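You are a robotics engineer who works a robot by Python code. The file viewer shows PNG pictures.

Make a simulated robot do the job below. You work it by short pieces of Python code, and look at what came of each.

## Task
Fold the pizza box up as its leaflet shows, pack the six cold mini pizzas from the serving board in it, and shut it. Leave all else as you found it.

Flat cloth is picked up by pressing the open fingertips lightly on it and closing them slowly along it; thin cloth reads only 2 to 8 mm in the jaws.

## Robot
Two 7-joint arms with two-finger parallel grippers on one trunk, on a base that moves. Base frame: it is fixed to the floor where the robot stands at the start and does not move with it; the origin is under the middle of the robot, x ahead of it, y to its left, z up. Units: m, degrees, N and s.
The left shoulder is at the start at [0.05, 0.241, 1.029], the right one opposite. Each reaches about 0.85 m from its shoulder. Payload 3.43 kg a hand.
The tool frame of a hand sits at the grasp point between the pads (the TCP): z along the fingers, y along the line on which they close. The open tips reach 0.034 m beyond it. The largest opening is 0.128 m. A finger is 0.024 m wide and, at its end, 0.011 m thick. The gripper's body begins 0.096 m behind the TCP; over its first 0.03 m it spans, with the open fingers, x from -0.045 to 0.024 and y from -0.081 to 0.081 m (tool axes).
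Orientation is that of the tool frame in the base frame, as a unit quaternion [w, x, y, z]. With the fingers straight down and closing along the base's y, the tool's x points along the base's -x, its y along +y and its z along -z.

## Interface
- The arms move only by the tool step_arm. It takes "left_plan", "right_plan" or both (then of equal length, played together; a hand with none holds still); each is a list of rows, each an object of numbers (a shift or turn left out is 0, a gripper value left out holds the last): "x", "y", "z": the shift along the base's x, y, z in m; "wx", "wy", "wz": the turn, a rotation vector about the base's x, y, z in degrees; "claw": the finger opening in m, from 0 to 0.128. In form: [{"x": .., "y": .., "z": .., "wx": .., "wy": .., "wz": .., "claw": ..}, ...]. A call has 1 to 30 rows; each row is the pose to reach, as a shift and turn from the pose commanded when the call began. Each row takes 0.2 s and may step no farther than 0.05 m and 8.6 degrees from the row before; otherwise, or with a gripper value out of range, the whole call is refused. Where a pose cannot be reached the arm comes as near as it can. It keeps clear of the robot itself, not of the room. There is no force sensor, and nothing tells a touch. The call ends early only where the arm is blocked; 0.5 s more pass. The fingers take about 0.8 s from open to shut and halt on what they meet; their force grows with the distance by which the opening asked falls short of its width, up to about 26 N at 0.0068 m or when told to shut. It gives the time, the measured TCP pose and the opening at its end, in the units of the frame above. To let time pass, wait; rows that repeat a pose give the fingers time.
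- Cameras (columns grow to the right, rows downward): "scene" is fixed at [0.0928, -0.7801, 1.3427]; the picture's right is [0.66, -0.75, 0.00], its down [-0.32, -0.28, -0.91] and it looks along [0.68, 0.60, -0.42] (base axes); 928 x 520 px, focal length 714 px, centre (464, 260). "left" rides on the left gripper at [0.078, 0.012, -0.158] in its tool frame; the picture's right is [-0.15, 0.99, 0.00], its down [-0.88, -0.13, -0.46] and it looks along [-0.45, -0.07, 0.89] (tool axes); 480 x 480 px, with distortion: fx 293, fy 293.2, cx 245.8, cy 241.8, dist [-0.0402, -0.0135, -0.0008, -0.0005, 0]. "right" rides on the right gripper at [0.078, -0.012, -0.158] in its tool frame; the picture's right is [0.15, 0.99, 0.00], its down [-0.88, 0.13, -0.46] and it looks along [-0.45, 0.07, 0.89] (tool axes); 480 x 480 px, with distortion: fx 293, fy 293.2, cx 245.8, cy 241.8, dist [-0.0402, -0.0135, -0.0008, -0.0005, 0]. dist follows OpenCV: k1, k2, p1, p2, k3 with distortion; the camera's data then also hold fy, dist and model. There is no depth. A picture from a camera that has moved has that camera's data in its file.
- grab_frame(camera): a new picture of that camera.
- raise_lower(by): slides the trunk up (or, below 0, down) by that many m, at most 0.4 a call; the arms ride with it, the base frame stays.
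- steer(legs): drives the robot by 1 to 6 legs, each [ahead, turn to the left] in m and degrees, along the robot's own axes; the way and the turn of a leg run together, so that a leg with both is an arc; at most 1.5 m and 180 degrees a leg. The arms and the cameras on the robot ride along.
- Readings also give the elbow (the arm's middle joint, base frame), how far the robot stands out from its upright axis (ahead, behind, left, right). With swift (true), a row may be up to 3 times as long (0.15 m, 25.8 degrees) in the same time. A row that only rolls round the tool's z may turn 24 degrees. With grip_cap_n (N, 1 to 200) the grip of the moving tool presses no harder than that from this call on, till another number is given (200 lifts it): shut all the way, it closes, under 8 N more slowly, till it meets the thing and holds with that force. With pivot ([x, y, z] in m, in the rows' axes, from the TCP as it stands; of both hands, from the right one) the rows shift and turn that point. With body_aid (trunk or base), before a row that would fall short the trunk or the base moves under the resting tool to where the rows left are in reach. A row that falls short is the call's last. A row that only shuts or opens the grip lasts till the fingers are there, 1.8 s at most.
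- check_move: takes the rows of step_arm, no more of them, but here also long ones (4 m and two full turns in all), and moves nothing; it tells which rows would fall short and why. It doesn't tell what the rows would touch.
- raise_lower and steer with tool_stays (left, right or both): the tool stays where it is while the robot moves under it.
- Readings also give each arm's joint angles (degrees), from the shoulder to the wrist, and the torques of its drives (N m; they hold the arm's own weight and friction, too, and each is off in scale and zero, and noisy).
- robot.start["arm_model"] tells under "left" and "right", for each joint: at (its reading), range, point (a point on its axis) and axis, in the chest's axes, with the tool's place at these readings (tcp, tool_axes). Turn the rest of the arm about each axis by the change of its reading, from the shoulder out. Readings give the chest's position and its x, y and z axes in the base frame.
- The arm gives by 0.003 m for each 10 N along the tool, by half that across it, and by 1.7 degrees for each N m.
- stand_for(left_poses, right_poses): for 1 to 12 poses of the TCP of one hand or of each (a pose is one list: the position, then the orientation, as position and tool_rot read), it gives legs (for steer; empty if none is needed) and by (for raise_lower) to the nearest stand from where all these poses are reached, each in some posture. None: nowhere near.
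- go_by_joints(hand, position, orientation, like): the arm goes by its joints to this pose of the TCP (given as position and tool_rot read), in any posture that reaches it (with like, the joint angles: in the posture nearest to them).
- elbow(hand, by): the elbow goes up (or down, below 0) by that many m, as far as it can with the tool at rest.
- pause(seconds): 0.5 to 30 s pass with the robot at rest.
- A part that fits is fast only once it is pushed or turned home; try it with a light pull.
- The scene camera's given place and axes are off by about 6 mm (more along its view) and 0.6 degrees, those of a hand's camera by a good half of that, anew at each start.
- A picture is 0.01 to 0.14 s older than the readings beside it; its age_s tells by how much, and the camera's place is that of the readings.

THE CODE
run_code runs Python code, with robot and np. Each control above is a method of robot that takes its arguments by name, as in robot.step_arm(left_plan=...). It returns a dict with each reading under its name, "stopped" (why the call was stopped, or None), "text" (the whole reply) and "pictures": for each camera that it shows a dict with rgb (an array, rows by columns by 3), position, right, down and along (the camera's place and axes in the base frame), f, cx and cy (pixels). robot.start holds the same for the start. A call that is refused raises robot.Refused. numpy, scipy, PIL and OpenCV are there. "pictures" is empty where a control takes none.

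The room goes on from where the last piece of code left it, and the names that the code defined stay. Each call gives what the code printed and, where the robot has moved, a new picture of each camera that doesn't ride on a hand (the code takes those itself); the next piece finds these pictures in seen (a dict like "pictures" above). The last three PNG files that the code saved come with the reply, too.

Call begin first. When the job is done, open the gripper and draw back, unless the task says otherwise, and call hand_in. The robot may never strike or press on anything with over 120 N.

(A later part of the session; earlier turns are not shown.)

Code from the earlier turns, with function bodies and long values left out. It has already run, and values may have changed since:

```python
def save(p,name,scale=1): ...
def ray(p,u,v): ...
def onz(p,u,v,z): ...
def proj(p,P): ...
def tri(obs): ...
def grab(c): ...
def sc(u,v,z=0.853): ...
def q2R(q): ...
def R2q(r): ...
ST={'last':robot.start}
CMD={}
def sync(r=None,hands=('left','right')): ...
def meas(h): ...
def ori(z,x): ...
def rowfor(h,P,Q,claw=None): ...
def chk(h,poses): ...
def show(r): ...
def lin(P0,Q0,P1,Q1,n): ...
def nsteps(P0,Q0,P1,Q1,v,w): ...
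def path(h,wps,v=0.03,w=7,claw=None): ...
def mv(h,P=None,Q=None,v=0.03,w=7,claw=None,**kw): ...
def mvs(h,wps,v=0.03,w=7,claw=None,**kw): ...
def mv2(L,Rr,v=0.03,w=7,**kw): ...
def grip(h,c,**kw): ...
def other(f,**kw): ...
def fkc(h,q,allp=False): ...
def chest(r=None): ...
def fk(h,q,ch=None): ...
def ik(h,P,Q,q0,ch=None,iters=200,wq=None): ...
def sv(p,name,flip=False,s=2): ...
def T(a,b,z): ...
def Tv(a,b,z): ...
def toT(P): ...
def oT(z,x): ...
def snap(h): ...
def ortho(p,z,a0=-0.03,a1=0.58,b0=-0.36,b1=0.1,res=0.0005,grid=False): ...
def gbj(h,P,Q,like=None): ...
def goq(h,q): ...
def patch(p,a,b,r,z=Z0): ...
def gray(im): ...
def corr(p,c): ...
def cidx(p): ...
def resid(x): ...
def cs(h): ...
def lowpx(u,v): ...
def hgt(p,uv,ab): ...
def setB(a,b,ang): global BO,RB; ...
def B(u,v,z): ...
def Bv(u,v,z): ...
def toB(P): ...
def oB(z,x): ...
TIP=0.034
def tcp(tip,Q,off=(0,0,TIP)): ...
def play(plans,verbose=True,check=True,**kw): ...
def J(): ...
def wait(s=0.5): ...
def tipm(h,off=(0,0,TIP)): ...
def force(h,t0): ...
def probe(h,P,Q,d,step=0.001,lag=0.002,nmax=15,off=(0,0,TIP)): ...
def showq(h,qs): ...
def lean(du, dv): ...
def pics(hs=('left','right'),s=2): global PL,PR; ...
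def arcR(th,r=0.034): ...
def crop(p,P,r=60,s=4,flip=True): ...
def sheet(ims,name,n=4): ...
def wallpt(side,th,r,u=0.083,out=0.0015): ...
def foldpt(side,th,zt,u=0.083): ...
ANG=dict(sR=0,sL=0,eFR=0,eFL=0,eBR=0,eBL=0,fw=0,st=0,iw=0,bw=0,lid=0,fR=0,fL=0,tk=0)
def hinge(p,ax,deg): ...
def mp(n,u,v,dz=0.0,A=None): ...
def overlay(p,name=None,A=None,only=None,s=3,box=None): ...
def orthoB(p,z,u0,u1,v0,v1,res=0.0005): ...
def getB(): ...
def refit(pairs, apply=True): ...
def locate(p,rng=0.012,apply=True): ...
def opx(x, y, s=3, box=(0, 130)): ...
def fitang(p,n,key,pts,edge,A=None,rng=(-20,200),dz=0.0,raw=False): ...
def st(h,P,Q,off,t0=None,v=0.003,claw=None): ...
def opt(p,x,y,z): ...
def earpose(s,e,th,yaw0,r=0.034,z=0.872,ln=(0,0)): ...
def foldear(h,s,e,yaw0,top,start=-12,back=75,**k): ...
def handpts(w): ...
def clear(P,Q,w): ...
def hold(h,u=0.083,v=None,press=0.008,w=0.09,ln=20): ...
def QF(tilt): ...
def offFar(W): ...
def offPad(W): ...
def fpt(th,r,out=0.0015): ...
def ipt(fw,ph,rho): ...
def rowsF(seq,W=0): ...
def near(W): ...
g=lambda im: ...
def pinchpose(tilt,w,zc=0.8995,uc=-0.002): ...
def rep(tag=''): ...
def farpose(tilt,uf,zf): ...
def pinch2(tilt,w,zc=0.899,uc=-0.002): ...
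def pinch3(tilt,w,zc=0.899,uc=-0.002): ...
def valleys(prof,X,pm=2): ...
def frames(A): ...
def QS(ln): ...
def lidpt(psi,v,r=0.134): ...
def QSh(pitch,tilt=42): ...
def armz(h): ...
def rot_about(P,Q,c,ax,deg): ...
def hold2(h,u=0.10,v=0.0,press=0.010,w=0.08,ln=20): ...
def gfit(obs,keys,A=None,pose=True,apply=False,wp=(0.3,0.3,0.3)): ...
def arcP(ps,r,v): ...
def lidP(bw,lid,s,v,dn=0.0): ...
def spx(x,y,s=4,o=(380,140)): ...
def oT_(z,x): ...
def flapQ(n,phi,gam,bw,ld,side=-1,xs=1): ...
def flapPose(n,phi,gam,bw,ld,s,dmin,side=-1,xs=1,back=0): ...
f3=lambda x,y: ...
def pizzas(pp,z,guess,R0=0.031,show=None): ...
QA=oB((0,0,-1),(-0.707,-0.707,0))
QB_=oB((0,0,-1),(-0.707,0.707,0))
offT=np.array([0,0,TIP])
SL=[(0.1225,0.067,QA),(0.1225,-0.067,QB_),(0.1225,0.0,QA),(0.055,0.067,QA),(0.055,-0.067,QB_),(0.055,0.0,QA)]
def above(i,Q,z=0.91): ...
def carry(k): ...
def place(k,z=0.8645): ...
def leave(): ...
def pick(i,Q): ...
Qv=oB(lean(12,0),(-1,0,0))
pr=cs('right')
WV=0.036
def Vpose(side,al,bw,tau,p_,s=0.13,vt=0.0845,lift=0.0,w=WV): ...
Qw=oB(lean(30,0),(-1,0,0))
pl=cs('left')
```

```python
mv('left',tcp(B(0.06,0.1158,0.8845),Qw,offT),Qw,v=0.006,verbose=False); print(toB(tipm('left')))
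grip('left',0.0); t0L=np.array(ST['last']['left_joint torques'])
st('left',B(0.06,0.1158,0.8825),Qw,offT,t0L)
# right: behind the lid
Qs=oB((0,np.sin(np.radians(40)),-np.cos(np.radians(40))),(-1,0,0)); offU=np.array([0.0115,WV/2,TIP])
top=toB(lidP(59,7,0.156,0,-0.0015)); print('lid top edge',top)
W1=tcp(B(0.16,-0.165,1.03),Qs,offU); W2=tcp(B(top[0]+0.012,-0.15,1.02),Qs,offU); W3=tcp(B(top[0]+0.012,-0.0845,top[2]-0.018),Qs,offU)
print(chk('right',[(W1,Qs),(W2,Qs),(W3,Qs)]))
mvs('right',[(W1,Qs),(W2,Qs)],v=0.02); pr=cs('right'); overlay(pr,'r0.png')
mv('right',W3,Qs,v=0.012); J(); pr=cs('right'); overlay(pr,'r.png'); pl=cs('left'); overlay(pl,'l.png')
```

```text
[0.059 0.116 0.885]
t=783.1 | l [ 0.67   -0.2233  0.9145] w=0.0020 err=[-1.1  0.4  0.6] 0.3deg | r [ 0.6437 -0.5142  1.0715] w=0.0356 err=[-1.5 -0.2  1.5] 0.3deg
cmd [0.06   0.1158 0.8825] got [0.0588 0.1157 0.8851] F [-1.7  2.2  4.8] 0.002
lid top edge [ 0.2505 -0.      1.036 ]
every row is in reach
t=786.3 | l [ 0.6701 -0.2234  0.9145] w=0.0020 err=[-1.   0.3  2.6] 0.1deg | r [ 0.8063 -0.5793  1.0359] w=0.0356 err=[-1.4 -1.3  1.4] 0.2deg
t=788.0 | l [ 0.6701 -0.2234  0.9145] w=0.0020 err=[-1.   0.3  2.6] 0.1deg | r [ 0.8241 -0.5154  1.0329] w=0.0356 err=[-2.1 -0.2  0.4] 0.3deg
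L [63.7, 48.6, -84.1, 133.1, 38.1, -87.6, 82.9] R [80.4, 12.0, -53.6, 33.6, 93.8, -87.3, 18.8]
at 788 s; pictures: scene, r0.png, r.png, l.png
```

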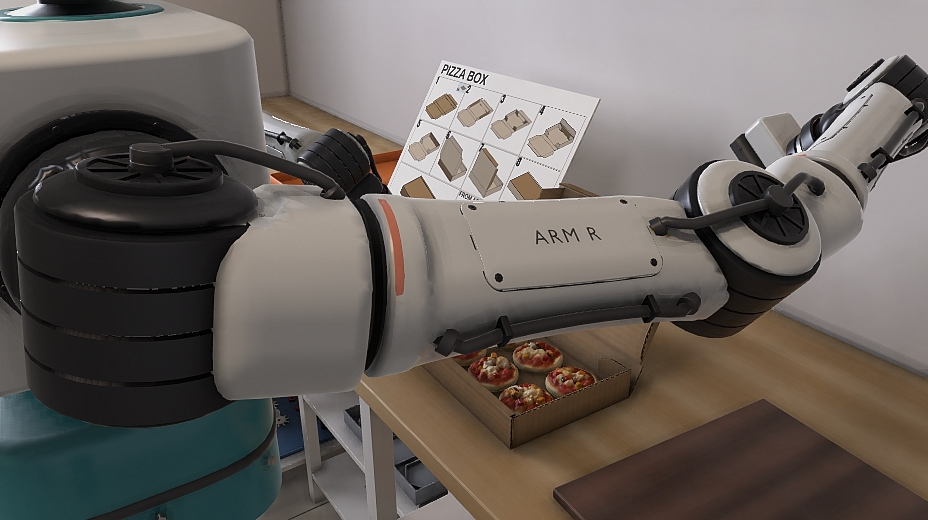

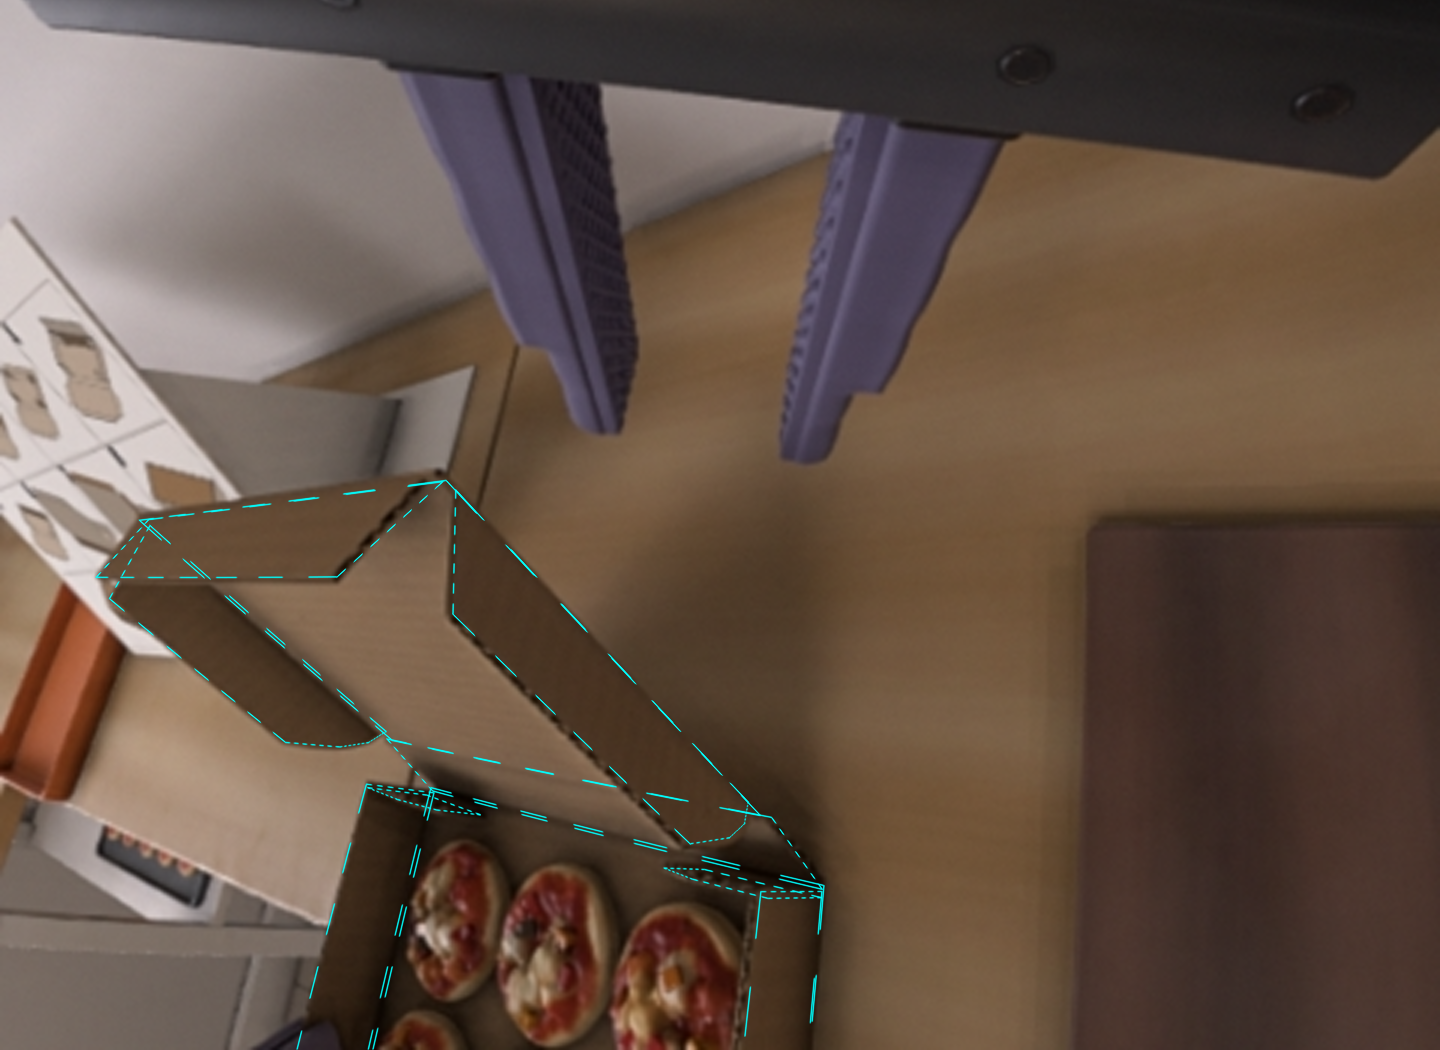

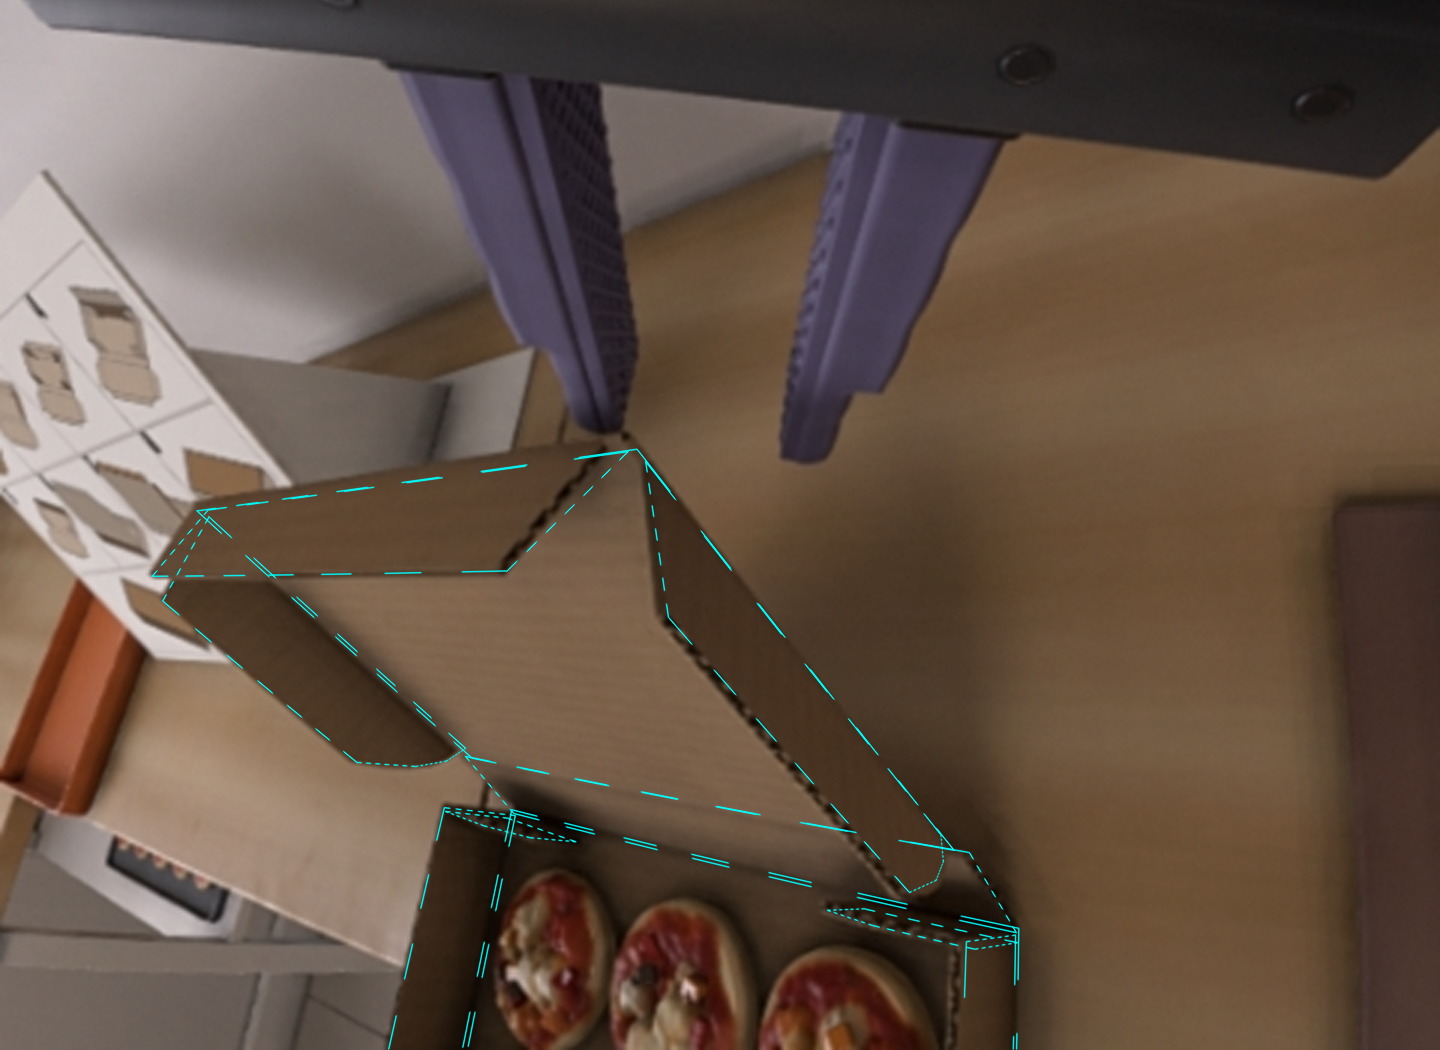

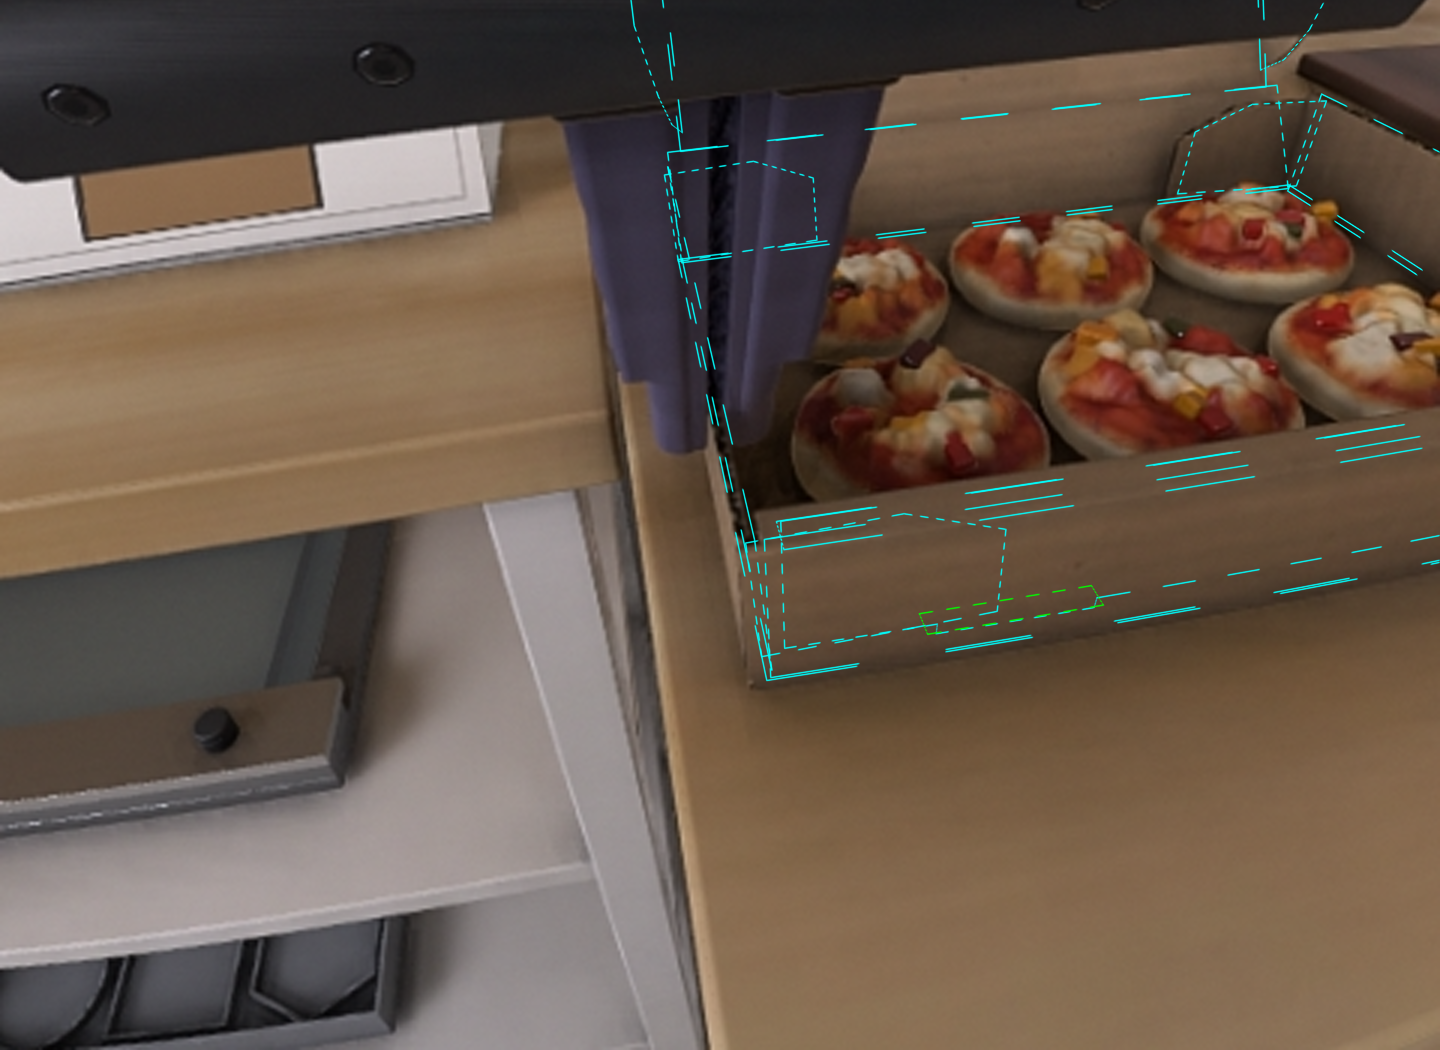

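```python
wps=[]
for f in np.linspace(0,1,7):
    bw,ld=59+13*f,7+11*f; top=toB(lidP(bw,ld,0.156,0,-0.0015))
    wps.append((tcp(B(top[0],-0.0845,top[2]-0.018-0.006*f),Qs,offU),Qs))
for al,bw,tau,p_ in [(85,75,32,2),(80,78,25,5),(75,80.5,20,8),(70,83,15,12)]:
    wps.append(Vpose(-1,al,bw,tau,p_))
mvs('right',wps,v=0.008,w=4)
A=dict(ANG); A.update(bw=83,lid=27)
pr=cs('right'); overlay(pr,'r.png',A); pl=cs('left'); overlay(pl,'l.png',A); p=cs('scene'); overlay(p,'s.png',A,s=4,box=(380,140,740,460))
```

```text
t=792.9 | l [ 0.67   -0.2235  0.9145] w=0.0020 err=[-1.1  0.2  2.6] 0.2deg | r [ 0.7038 -0.4697  1.0482] w=0.0356 err=[-1. -0.  1.] 0.2deg
at 793 s; pictures: scene, r.png, l.png, s.png
```

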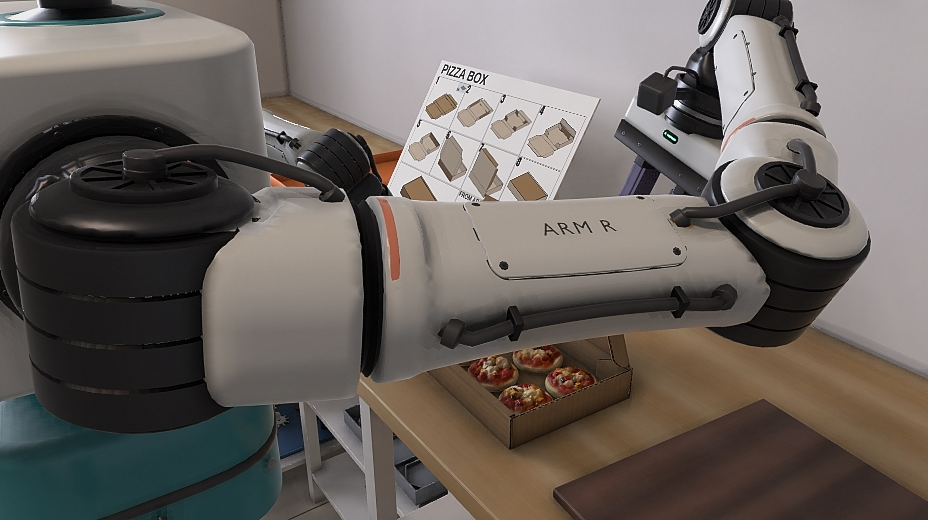

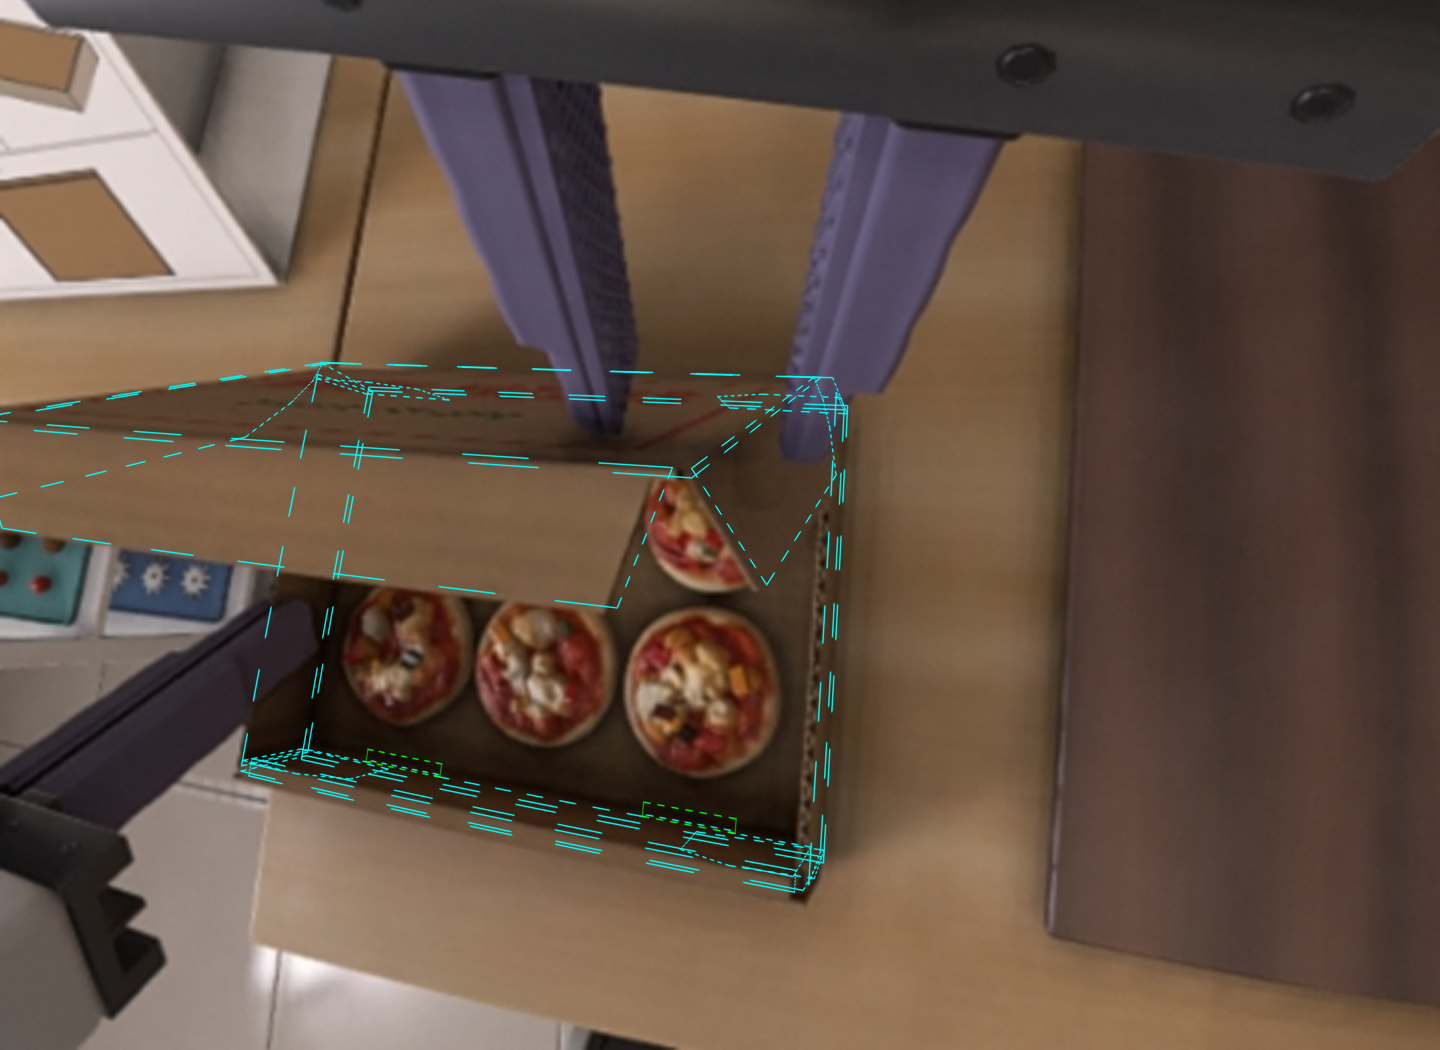

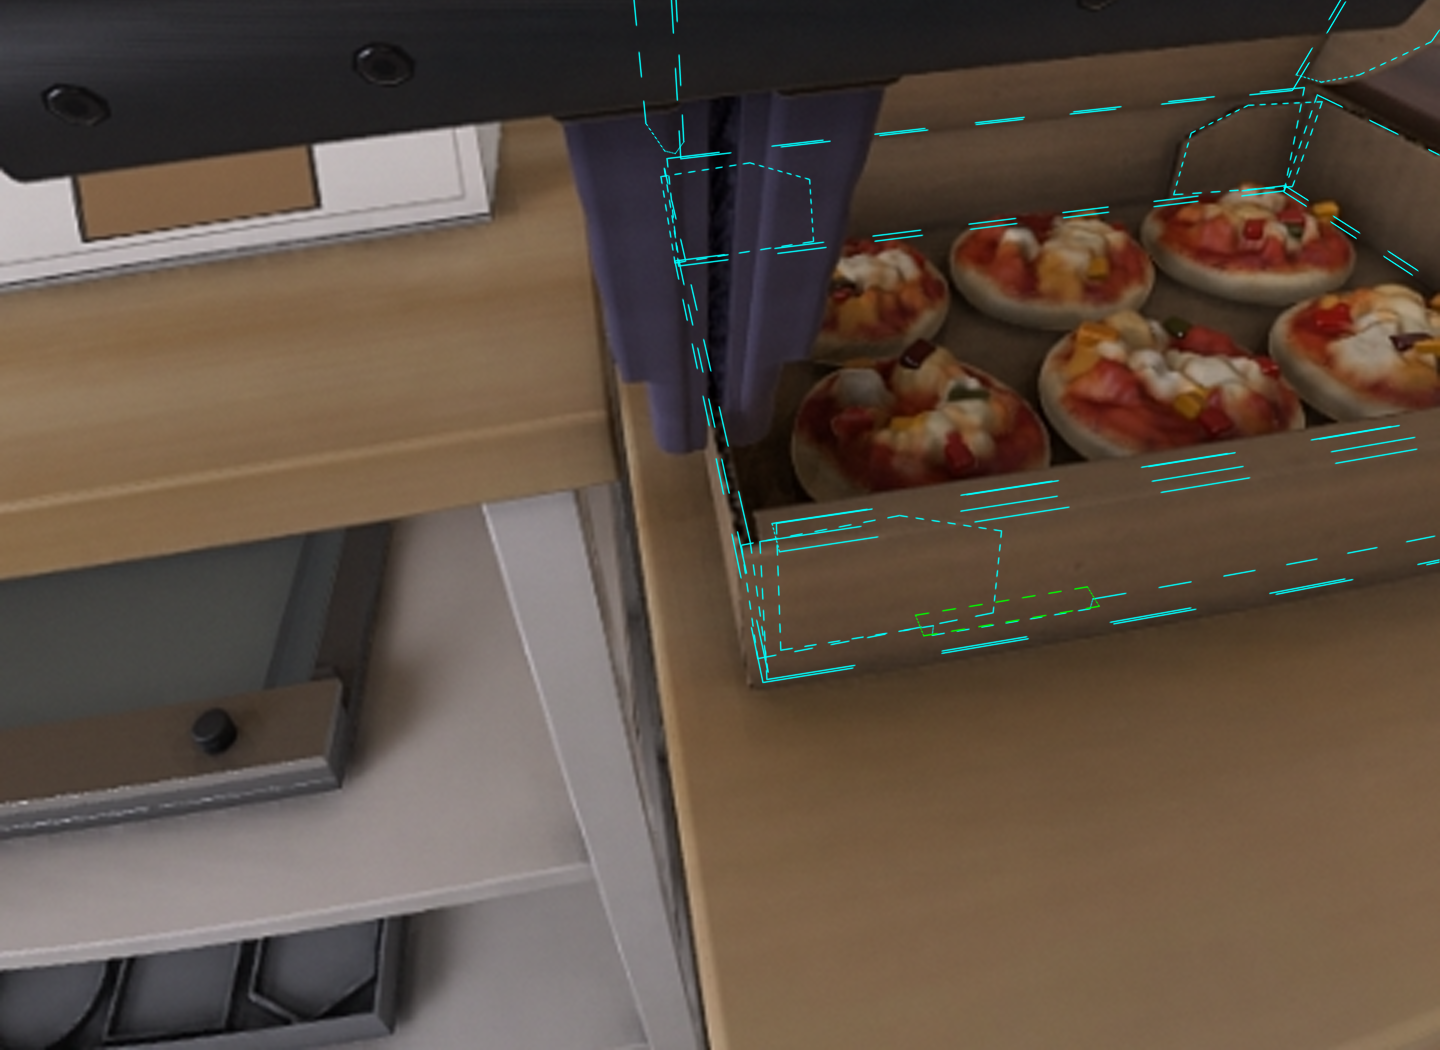

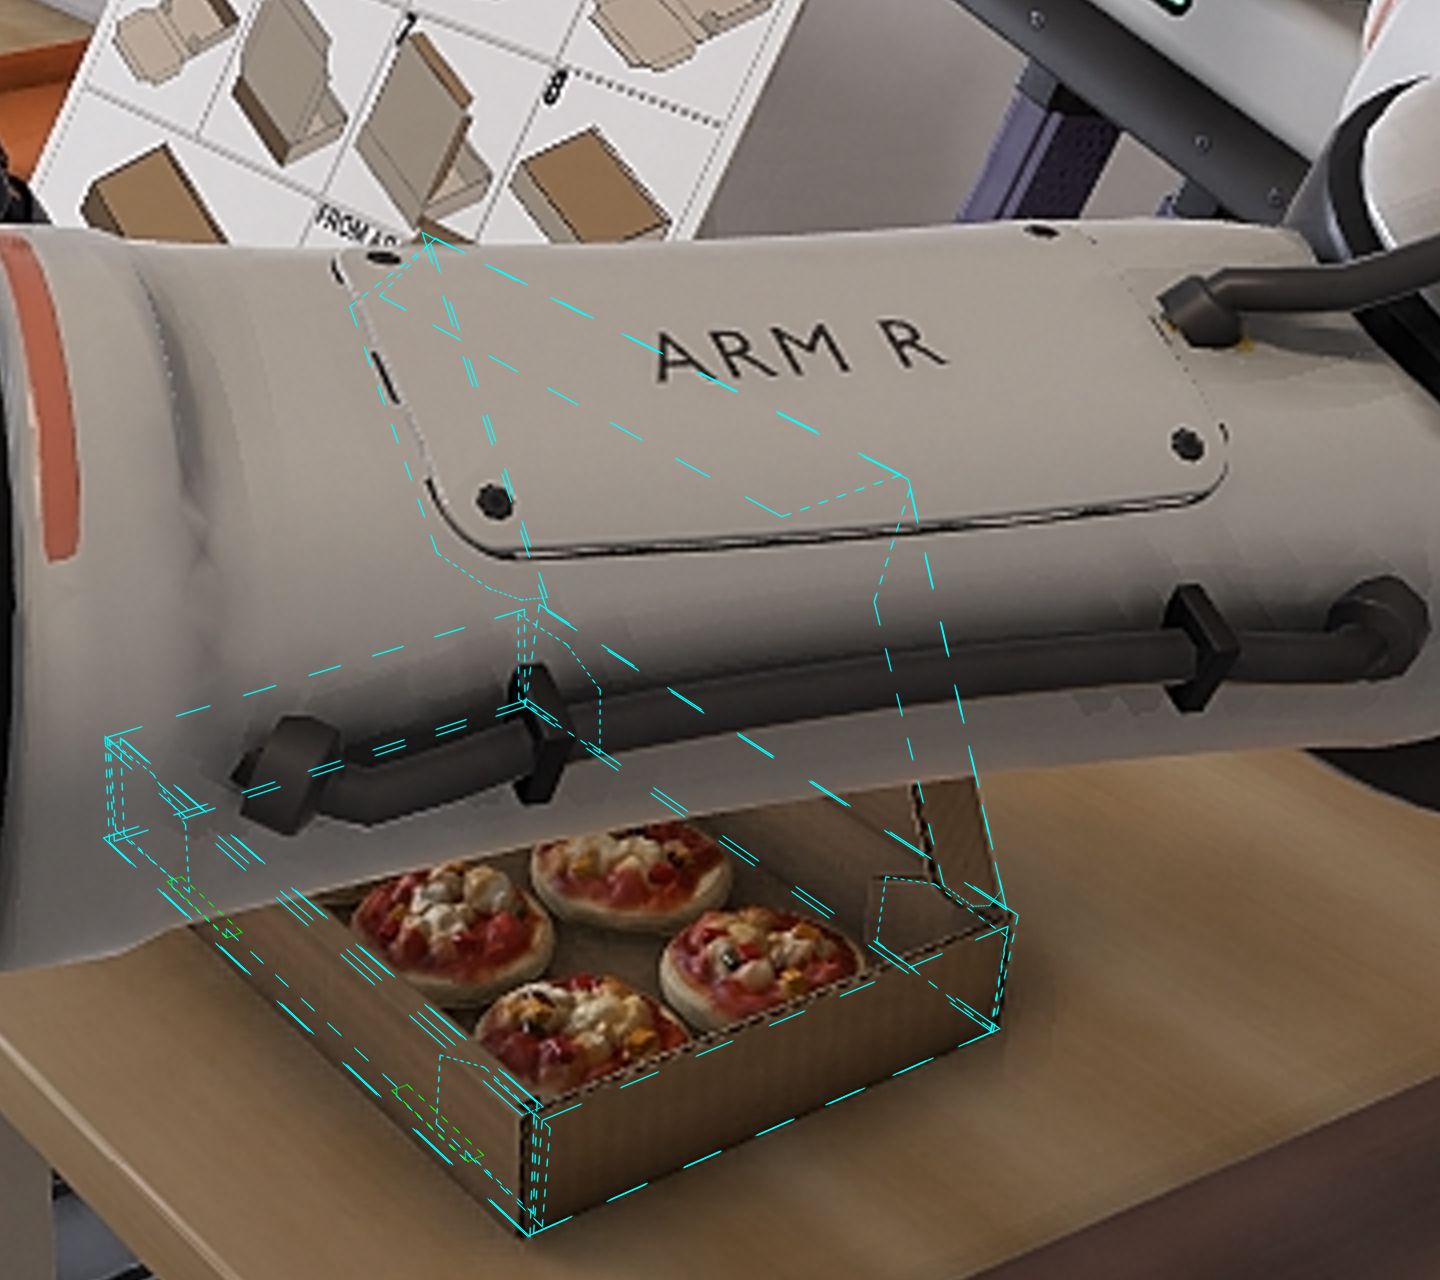

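```python
mvs('right',[Vpose(-1,al,bw,15,p_) for al,bw,p_ in [(65,86,15),(60,87.5,18),(56,88,20)]],v=0.006,w=3,verbose=False)
A.update(bw=88,lid=36); pr=cs('right'); overlay(pr,'r0.png',A)
st('left',B(0.06,0.1158,0.885),Qw,offT,t0L); grip('left',0.012,verbose=False)
P,Q=CMD['left']; mv('left',P+Q.apply([0,0,-0.035]),Q,v=0.008,verbose=False)
mv('left',tcp(B(0.04,0.17,0.935),Qw,offT),Qw,v=0.015)
pr=cs('right'); overlay(pr,'r.png',A); pl=cs('left'); overlay(pl,'l.png',A)
```

```text
cmd [0.06   0.1158 0.885 ] got [0.0586 0.1149 0.8845] F [-2.2  2.4 -1.4] 0.002
t=799.7 | l [ 0.6648 -0.166   0.9656] w=0.0119 err=[-2.3  0.1  1.2] 0.2deg | r [ 0.6767 -0.4626  1.0314] w=0.0356 err=[-0.9 -0.9  0.7] 0.1deg
at 800 s; pictures: scene, r0.png, r.png, l.png
```

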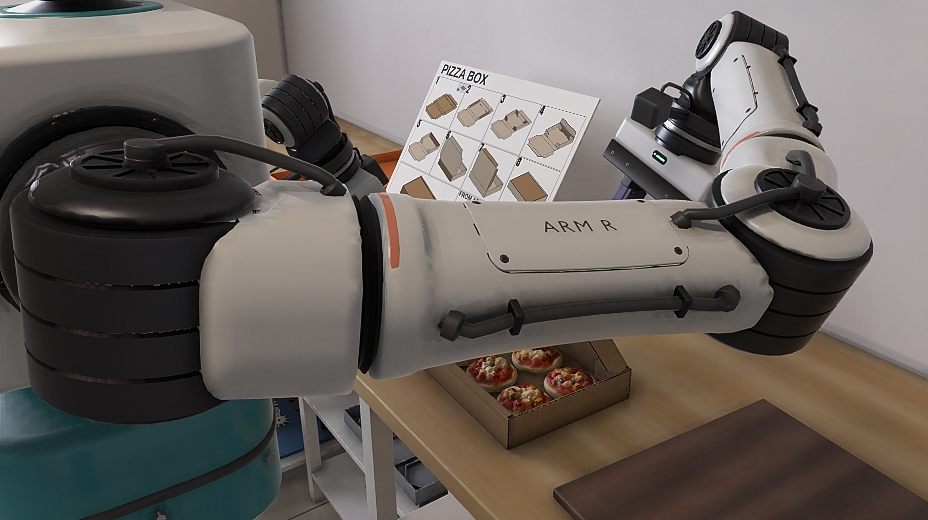

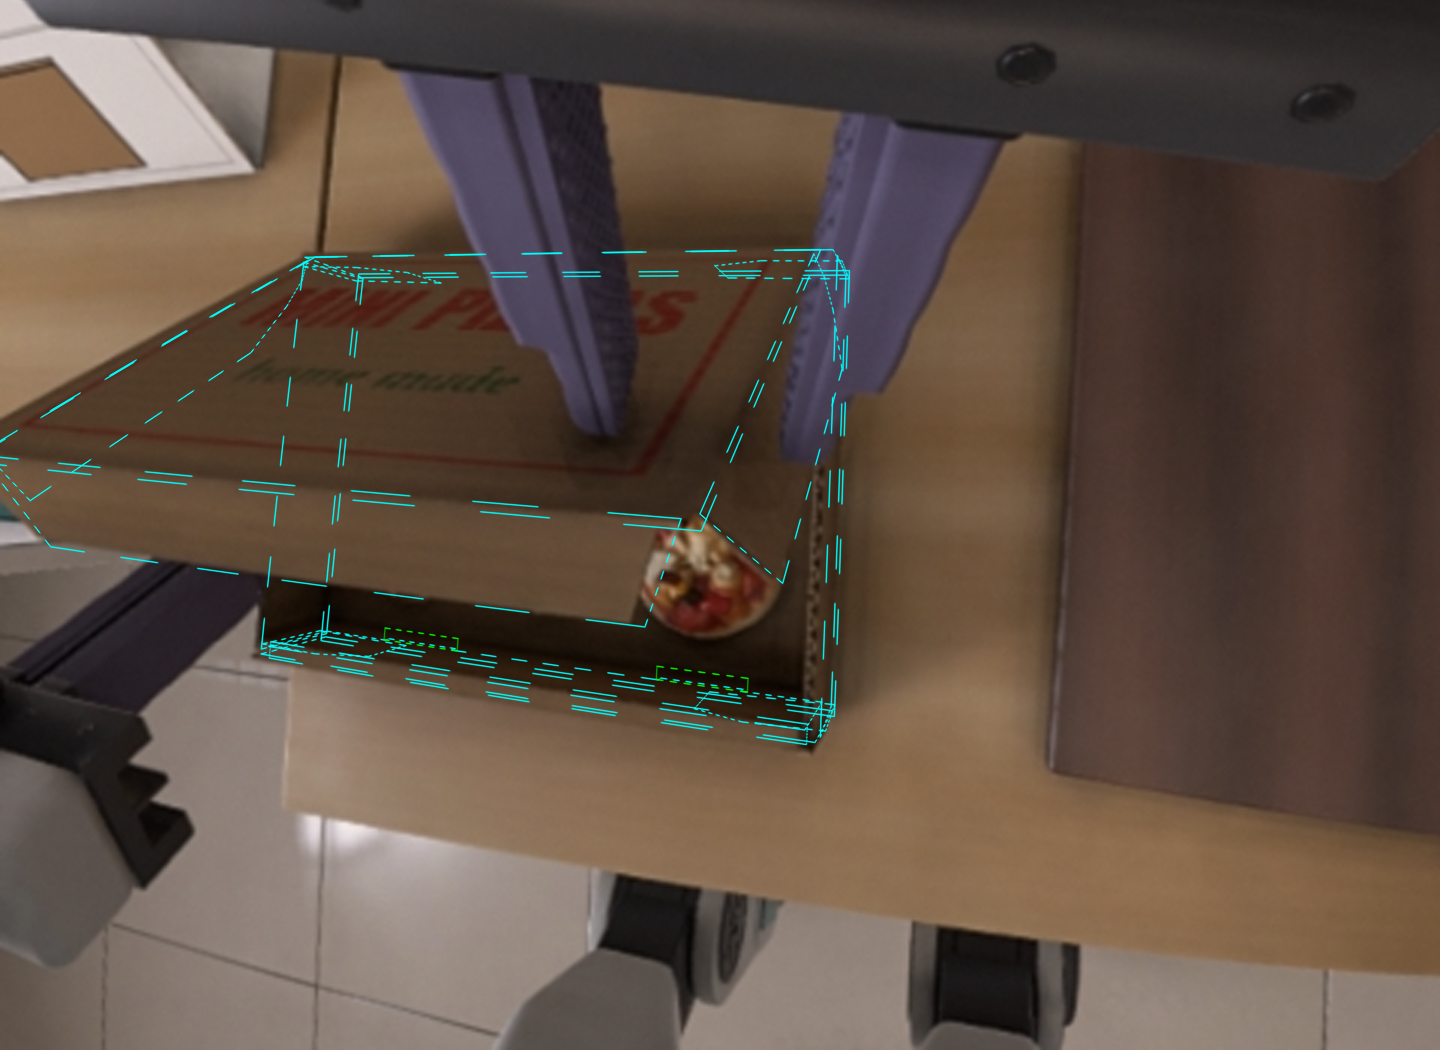

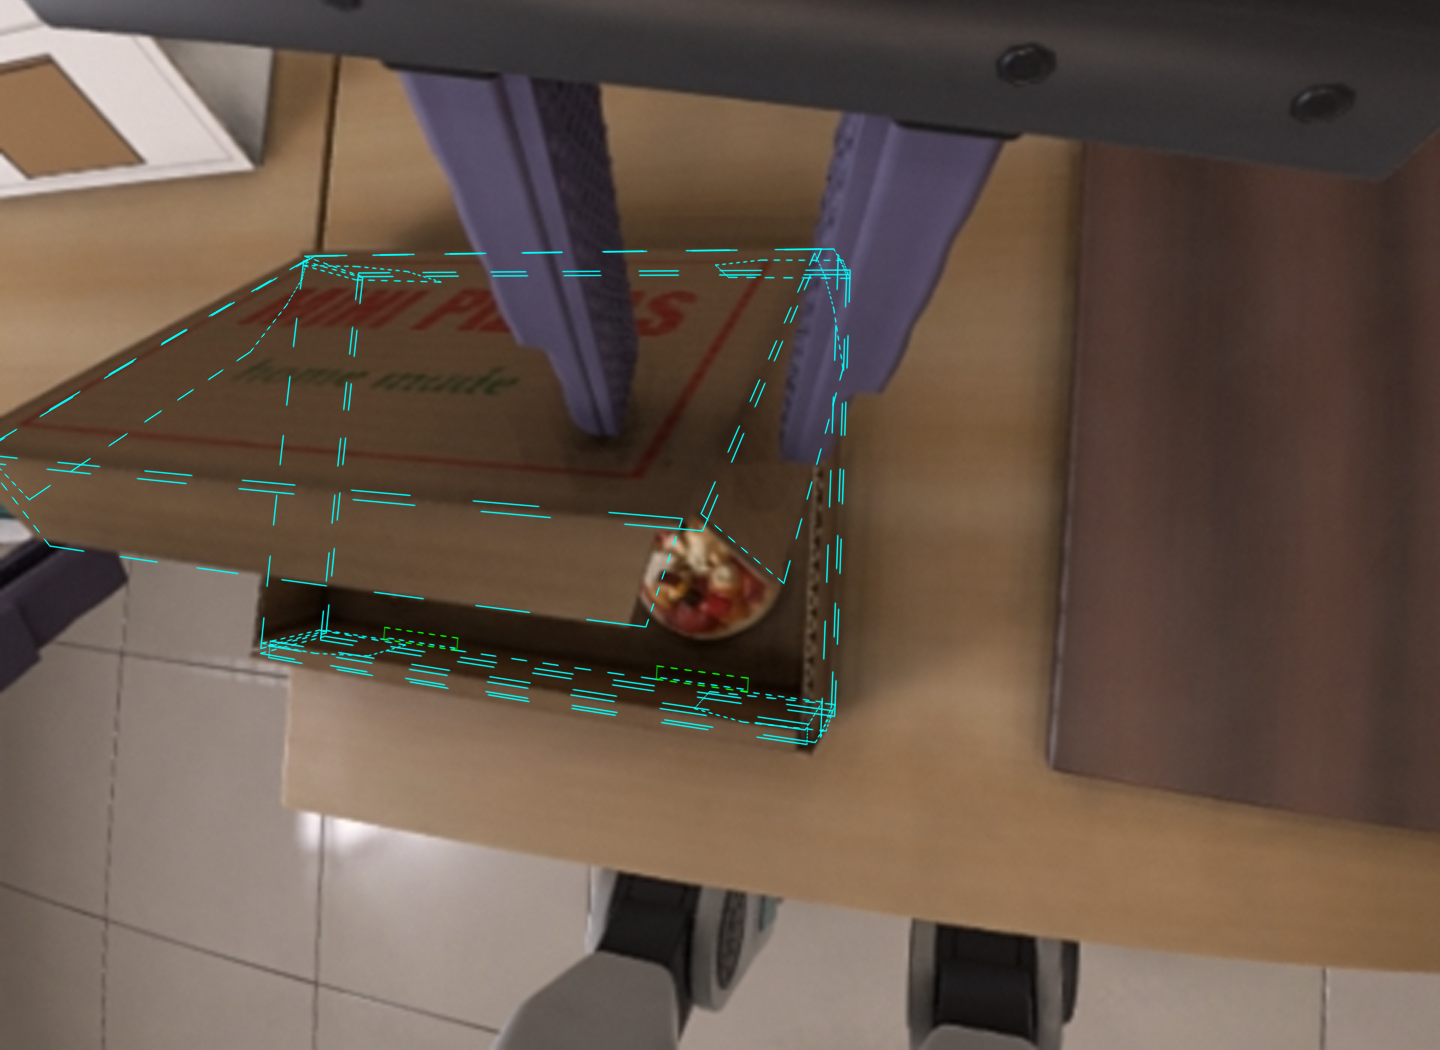

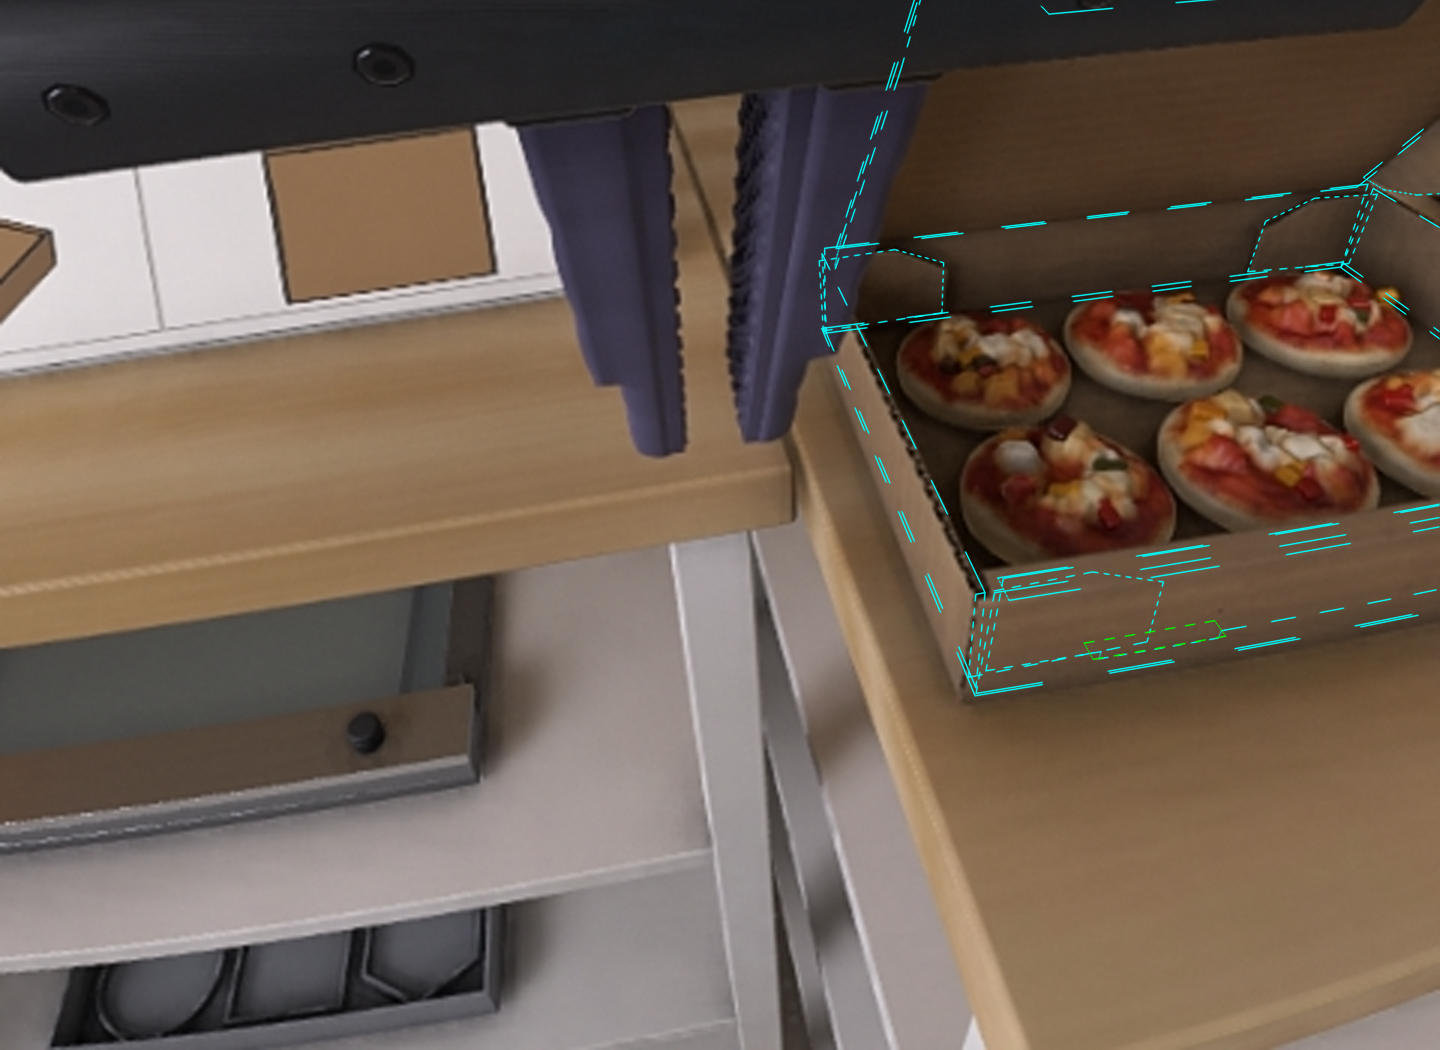

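```python
Pv,Qv=Vpose(1,56,88,15,20,lift=0.012)
Qm=oB(lean(0,-10),(-1,0,0))
mvs('left',[(B(0.07,0.19,1.02),Qm),(Pv+Bv(0,0.06,0.005),Qv),(Pv,Qv)],v=0.02,w=5,claw=WV); J()
pl=cs('left'); overlay(pl,'l.png',A); pr=cs('right'); overlay(pr,'r.png',A)
```

```text
t=803.3 | l [ 0.7488 -0.2517  1.0387] w=0.0362 err=[-0.7  0.4  1.2] 0.2deg | r [ 0.677  -0.4627  1.0314] w=0.0357 err=[-0.6 -1.   0.7] 0.1deg
L [85.7, 29.3, -74.5, 66.5, 105.8, -106.6, 44.0] R [82.1, 18.3, -69.4, 66.7, 101.0, -104.6, 54.9]
at 803 s; pictures: scene, l.png, r.png
```

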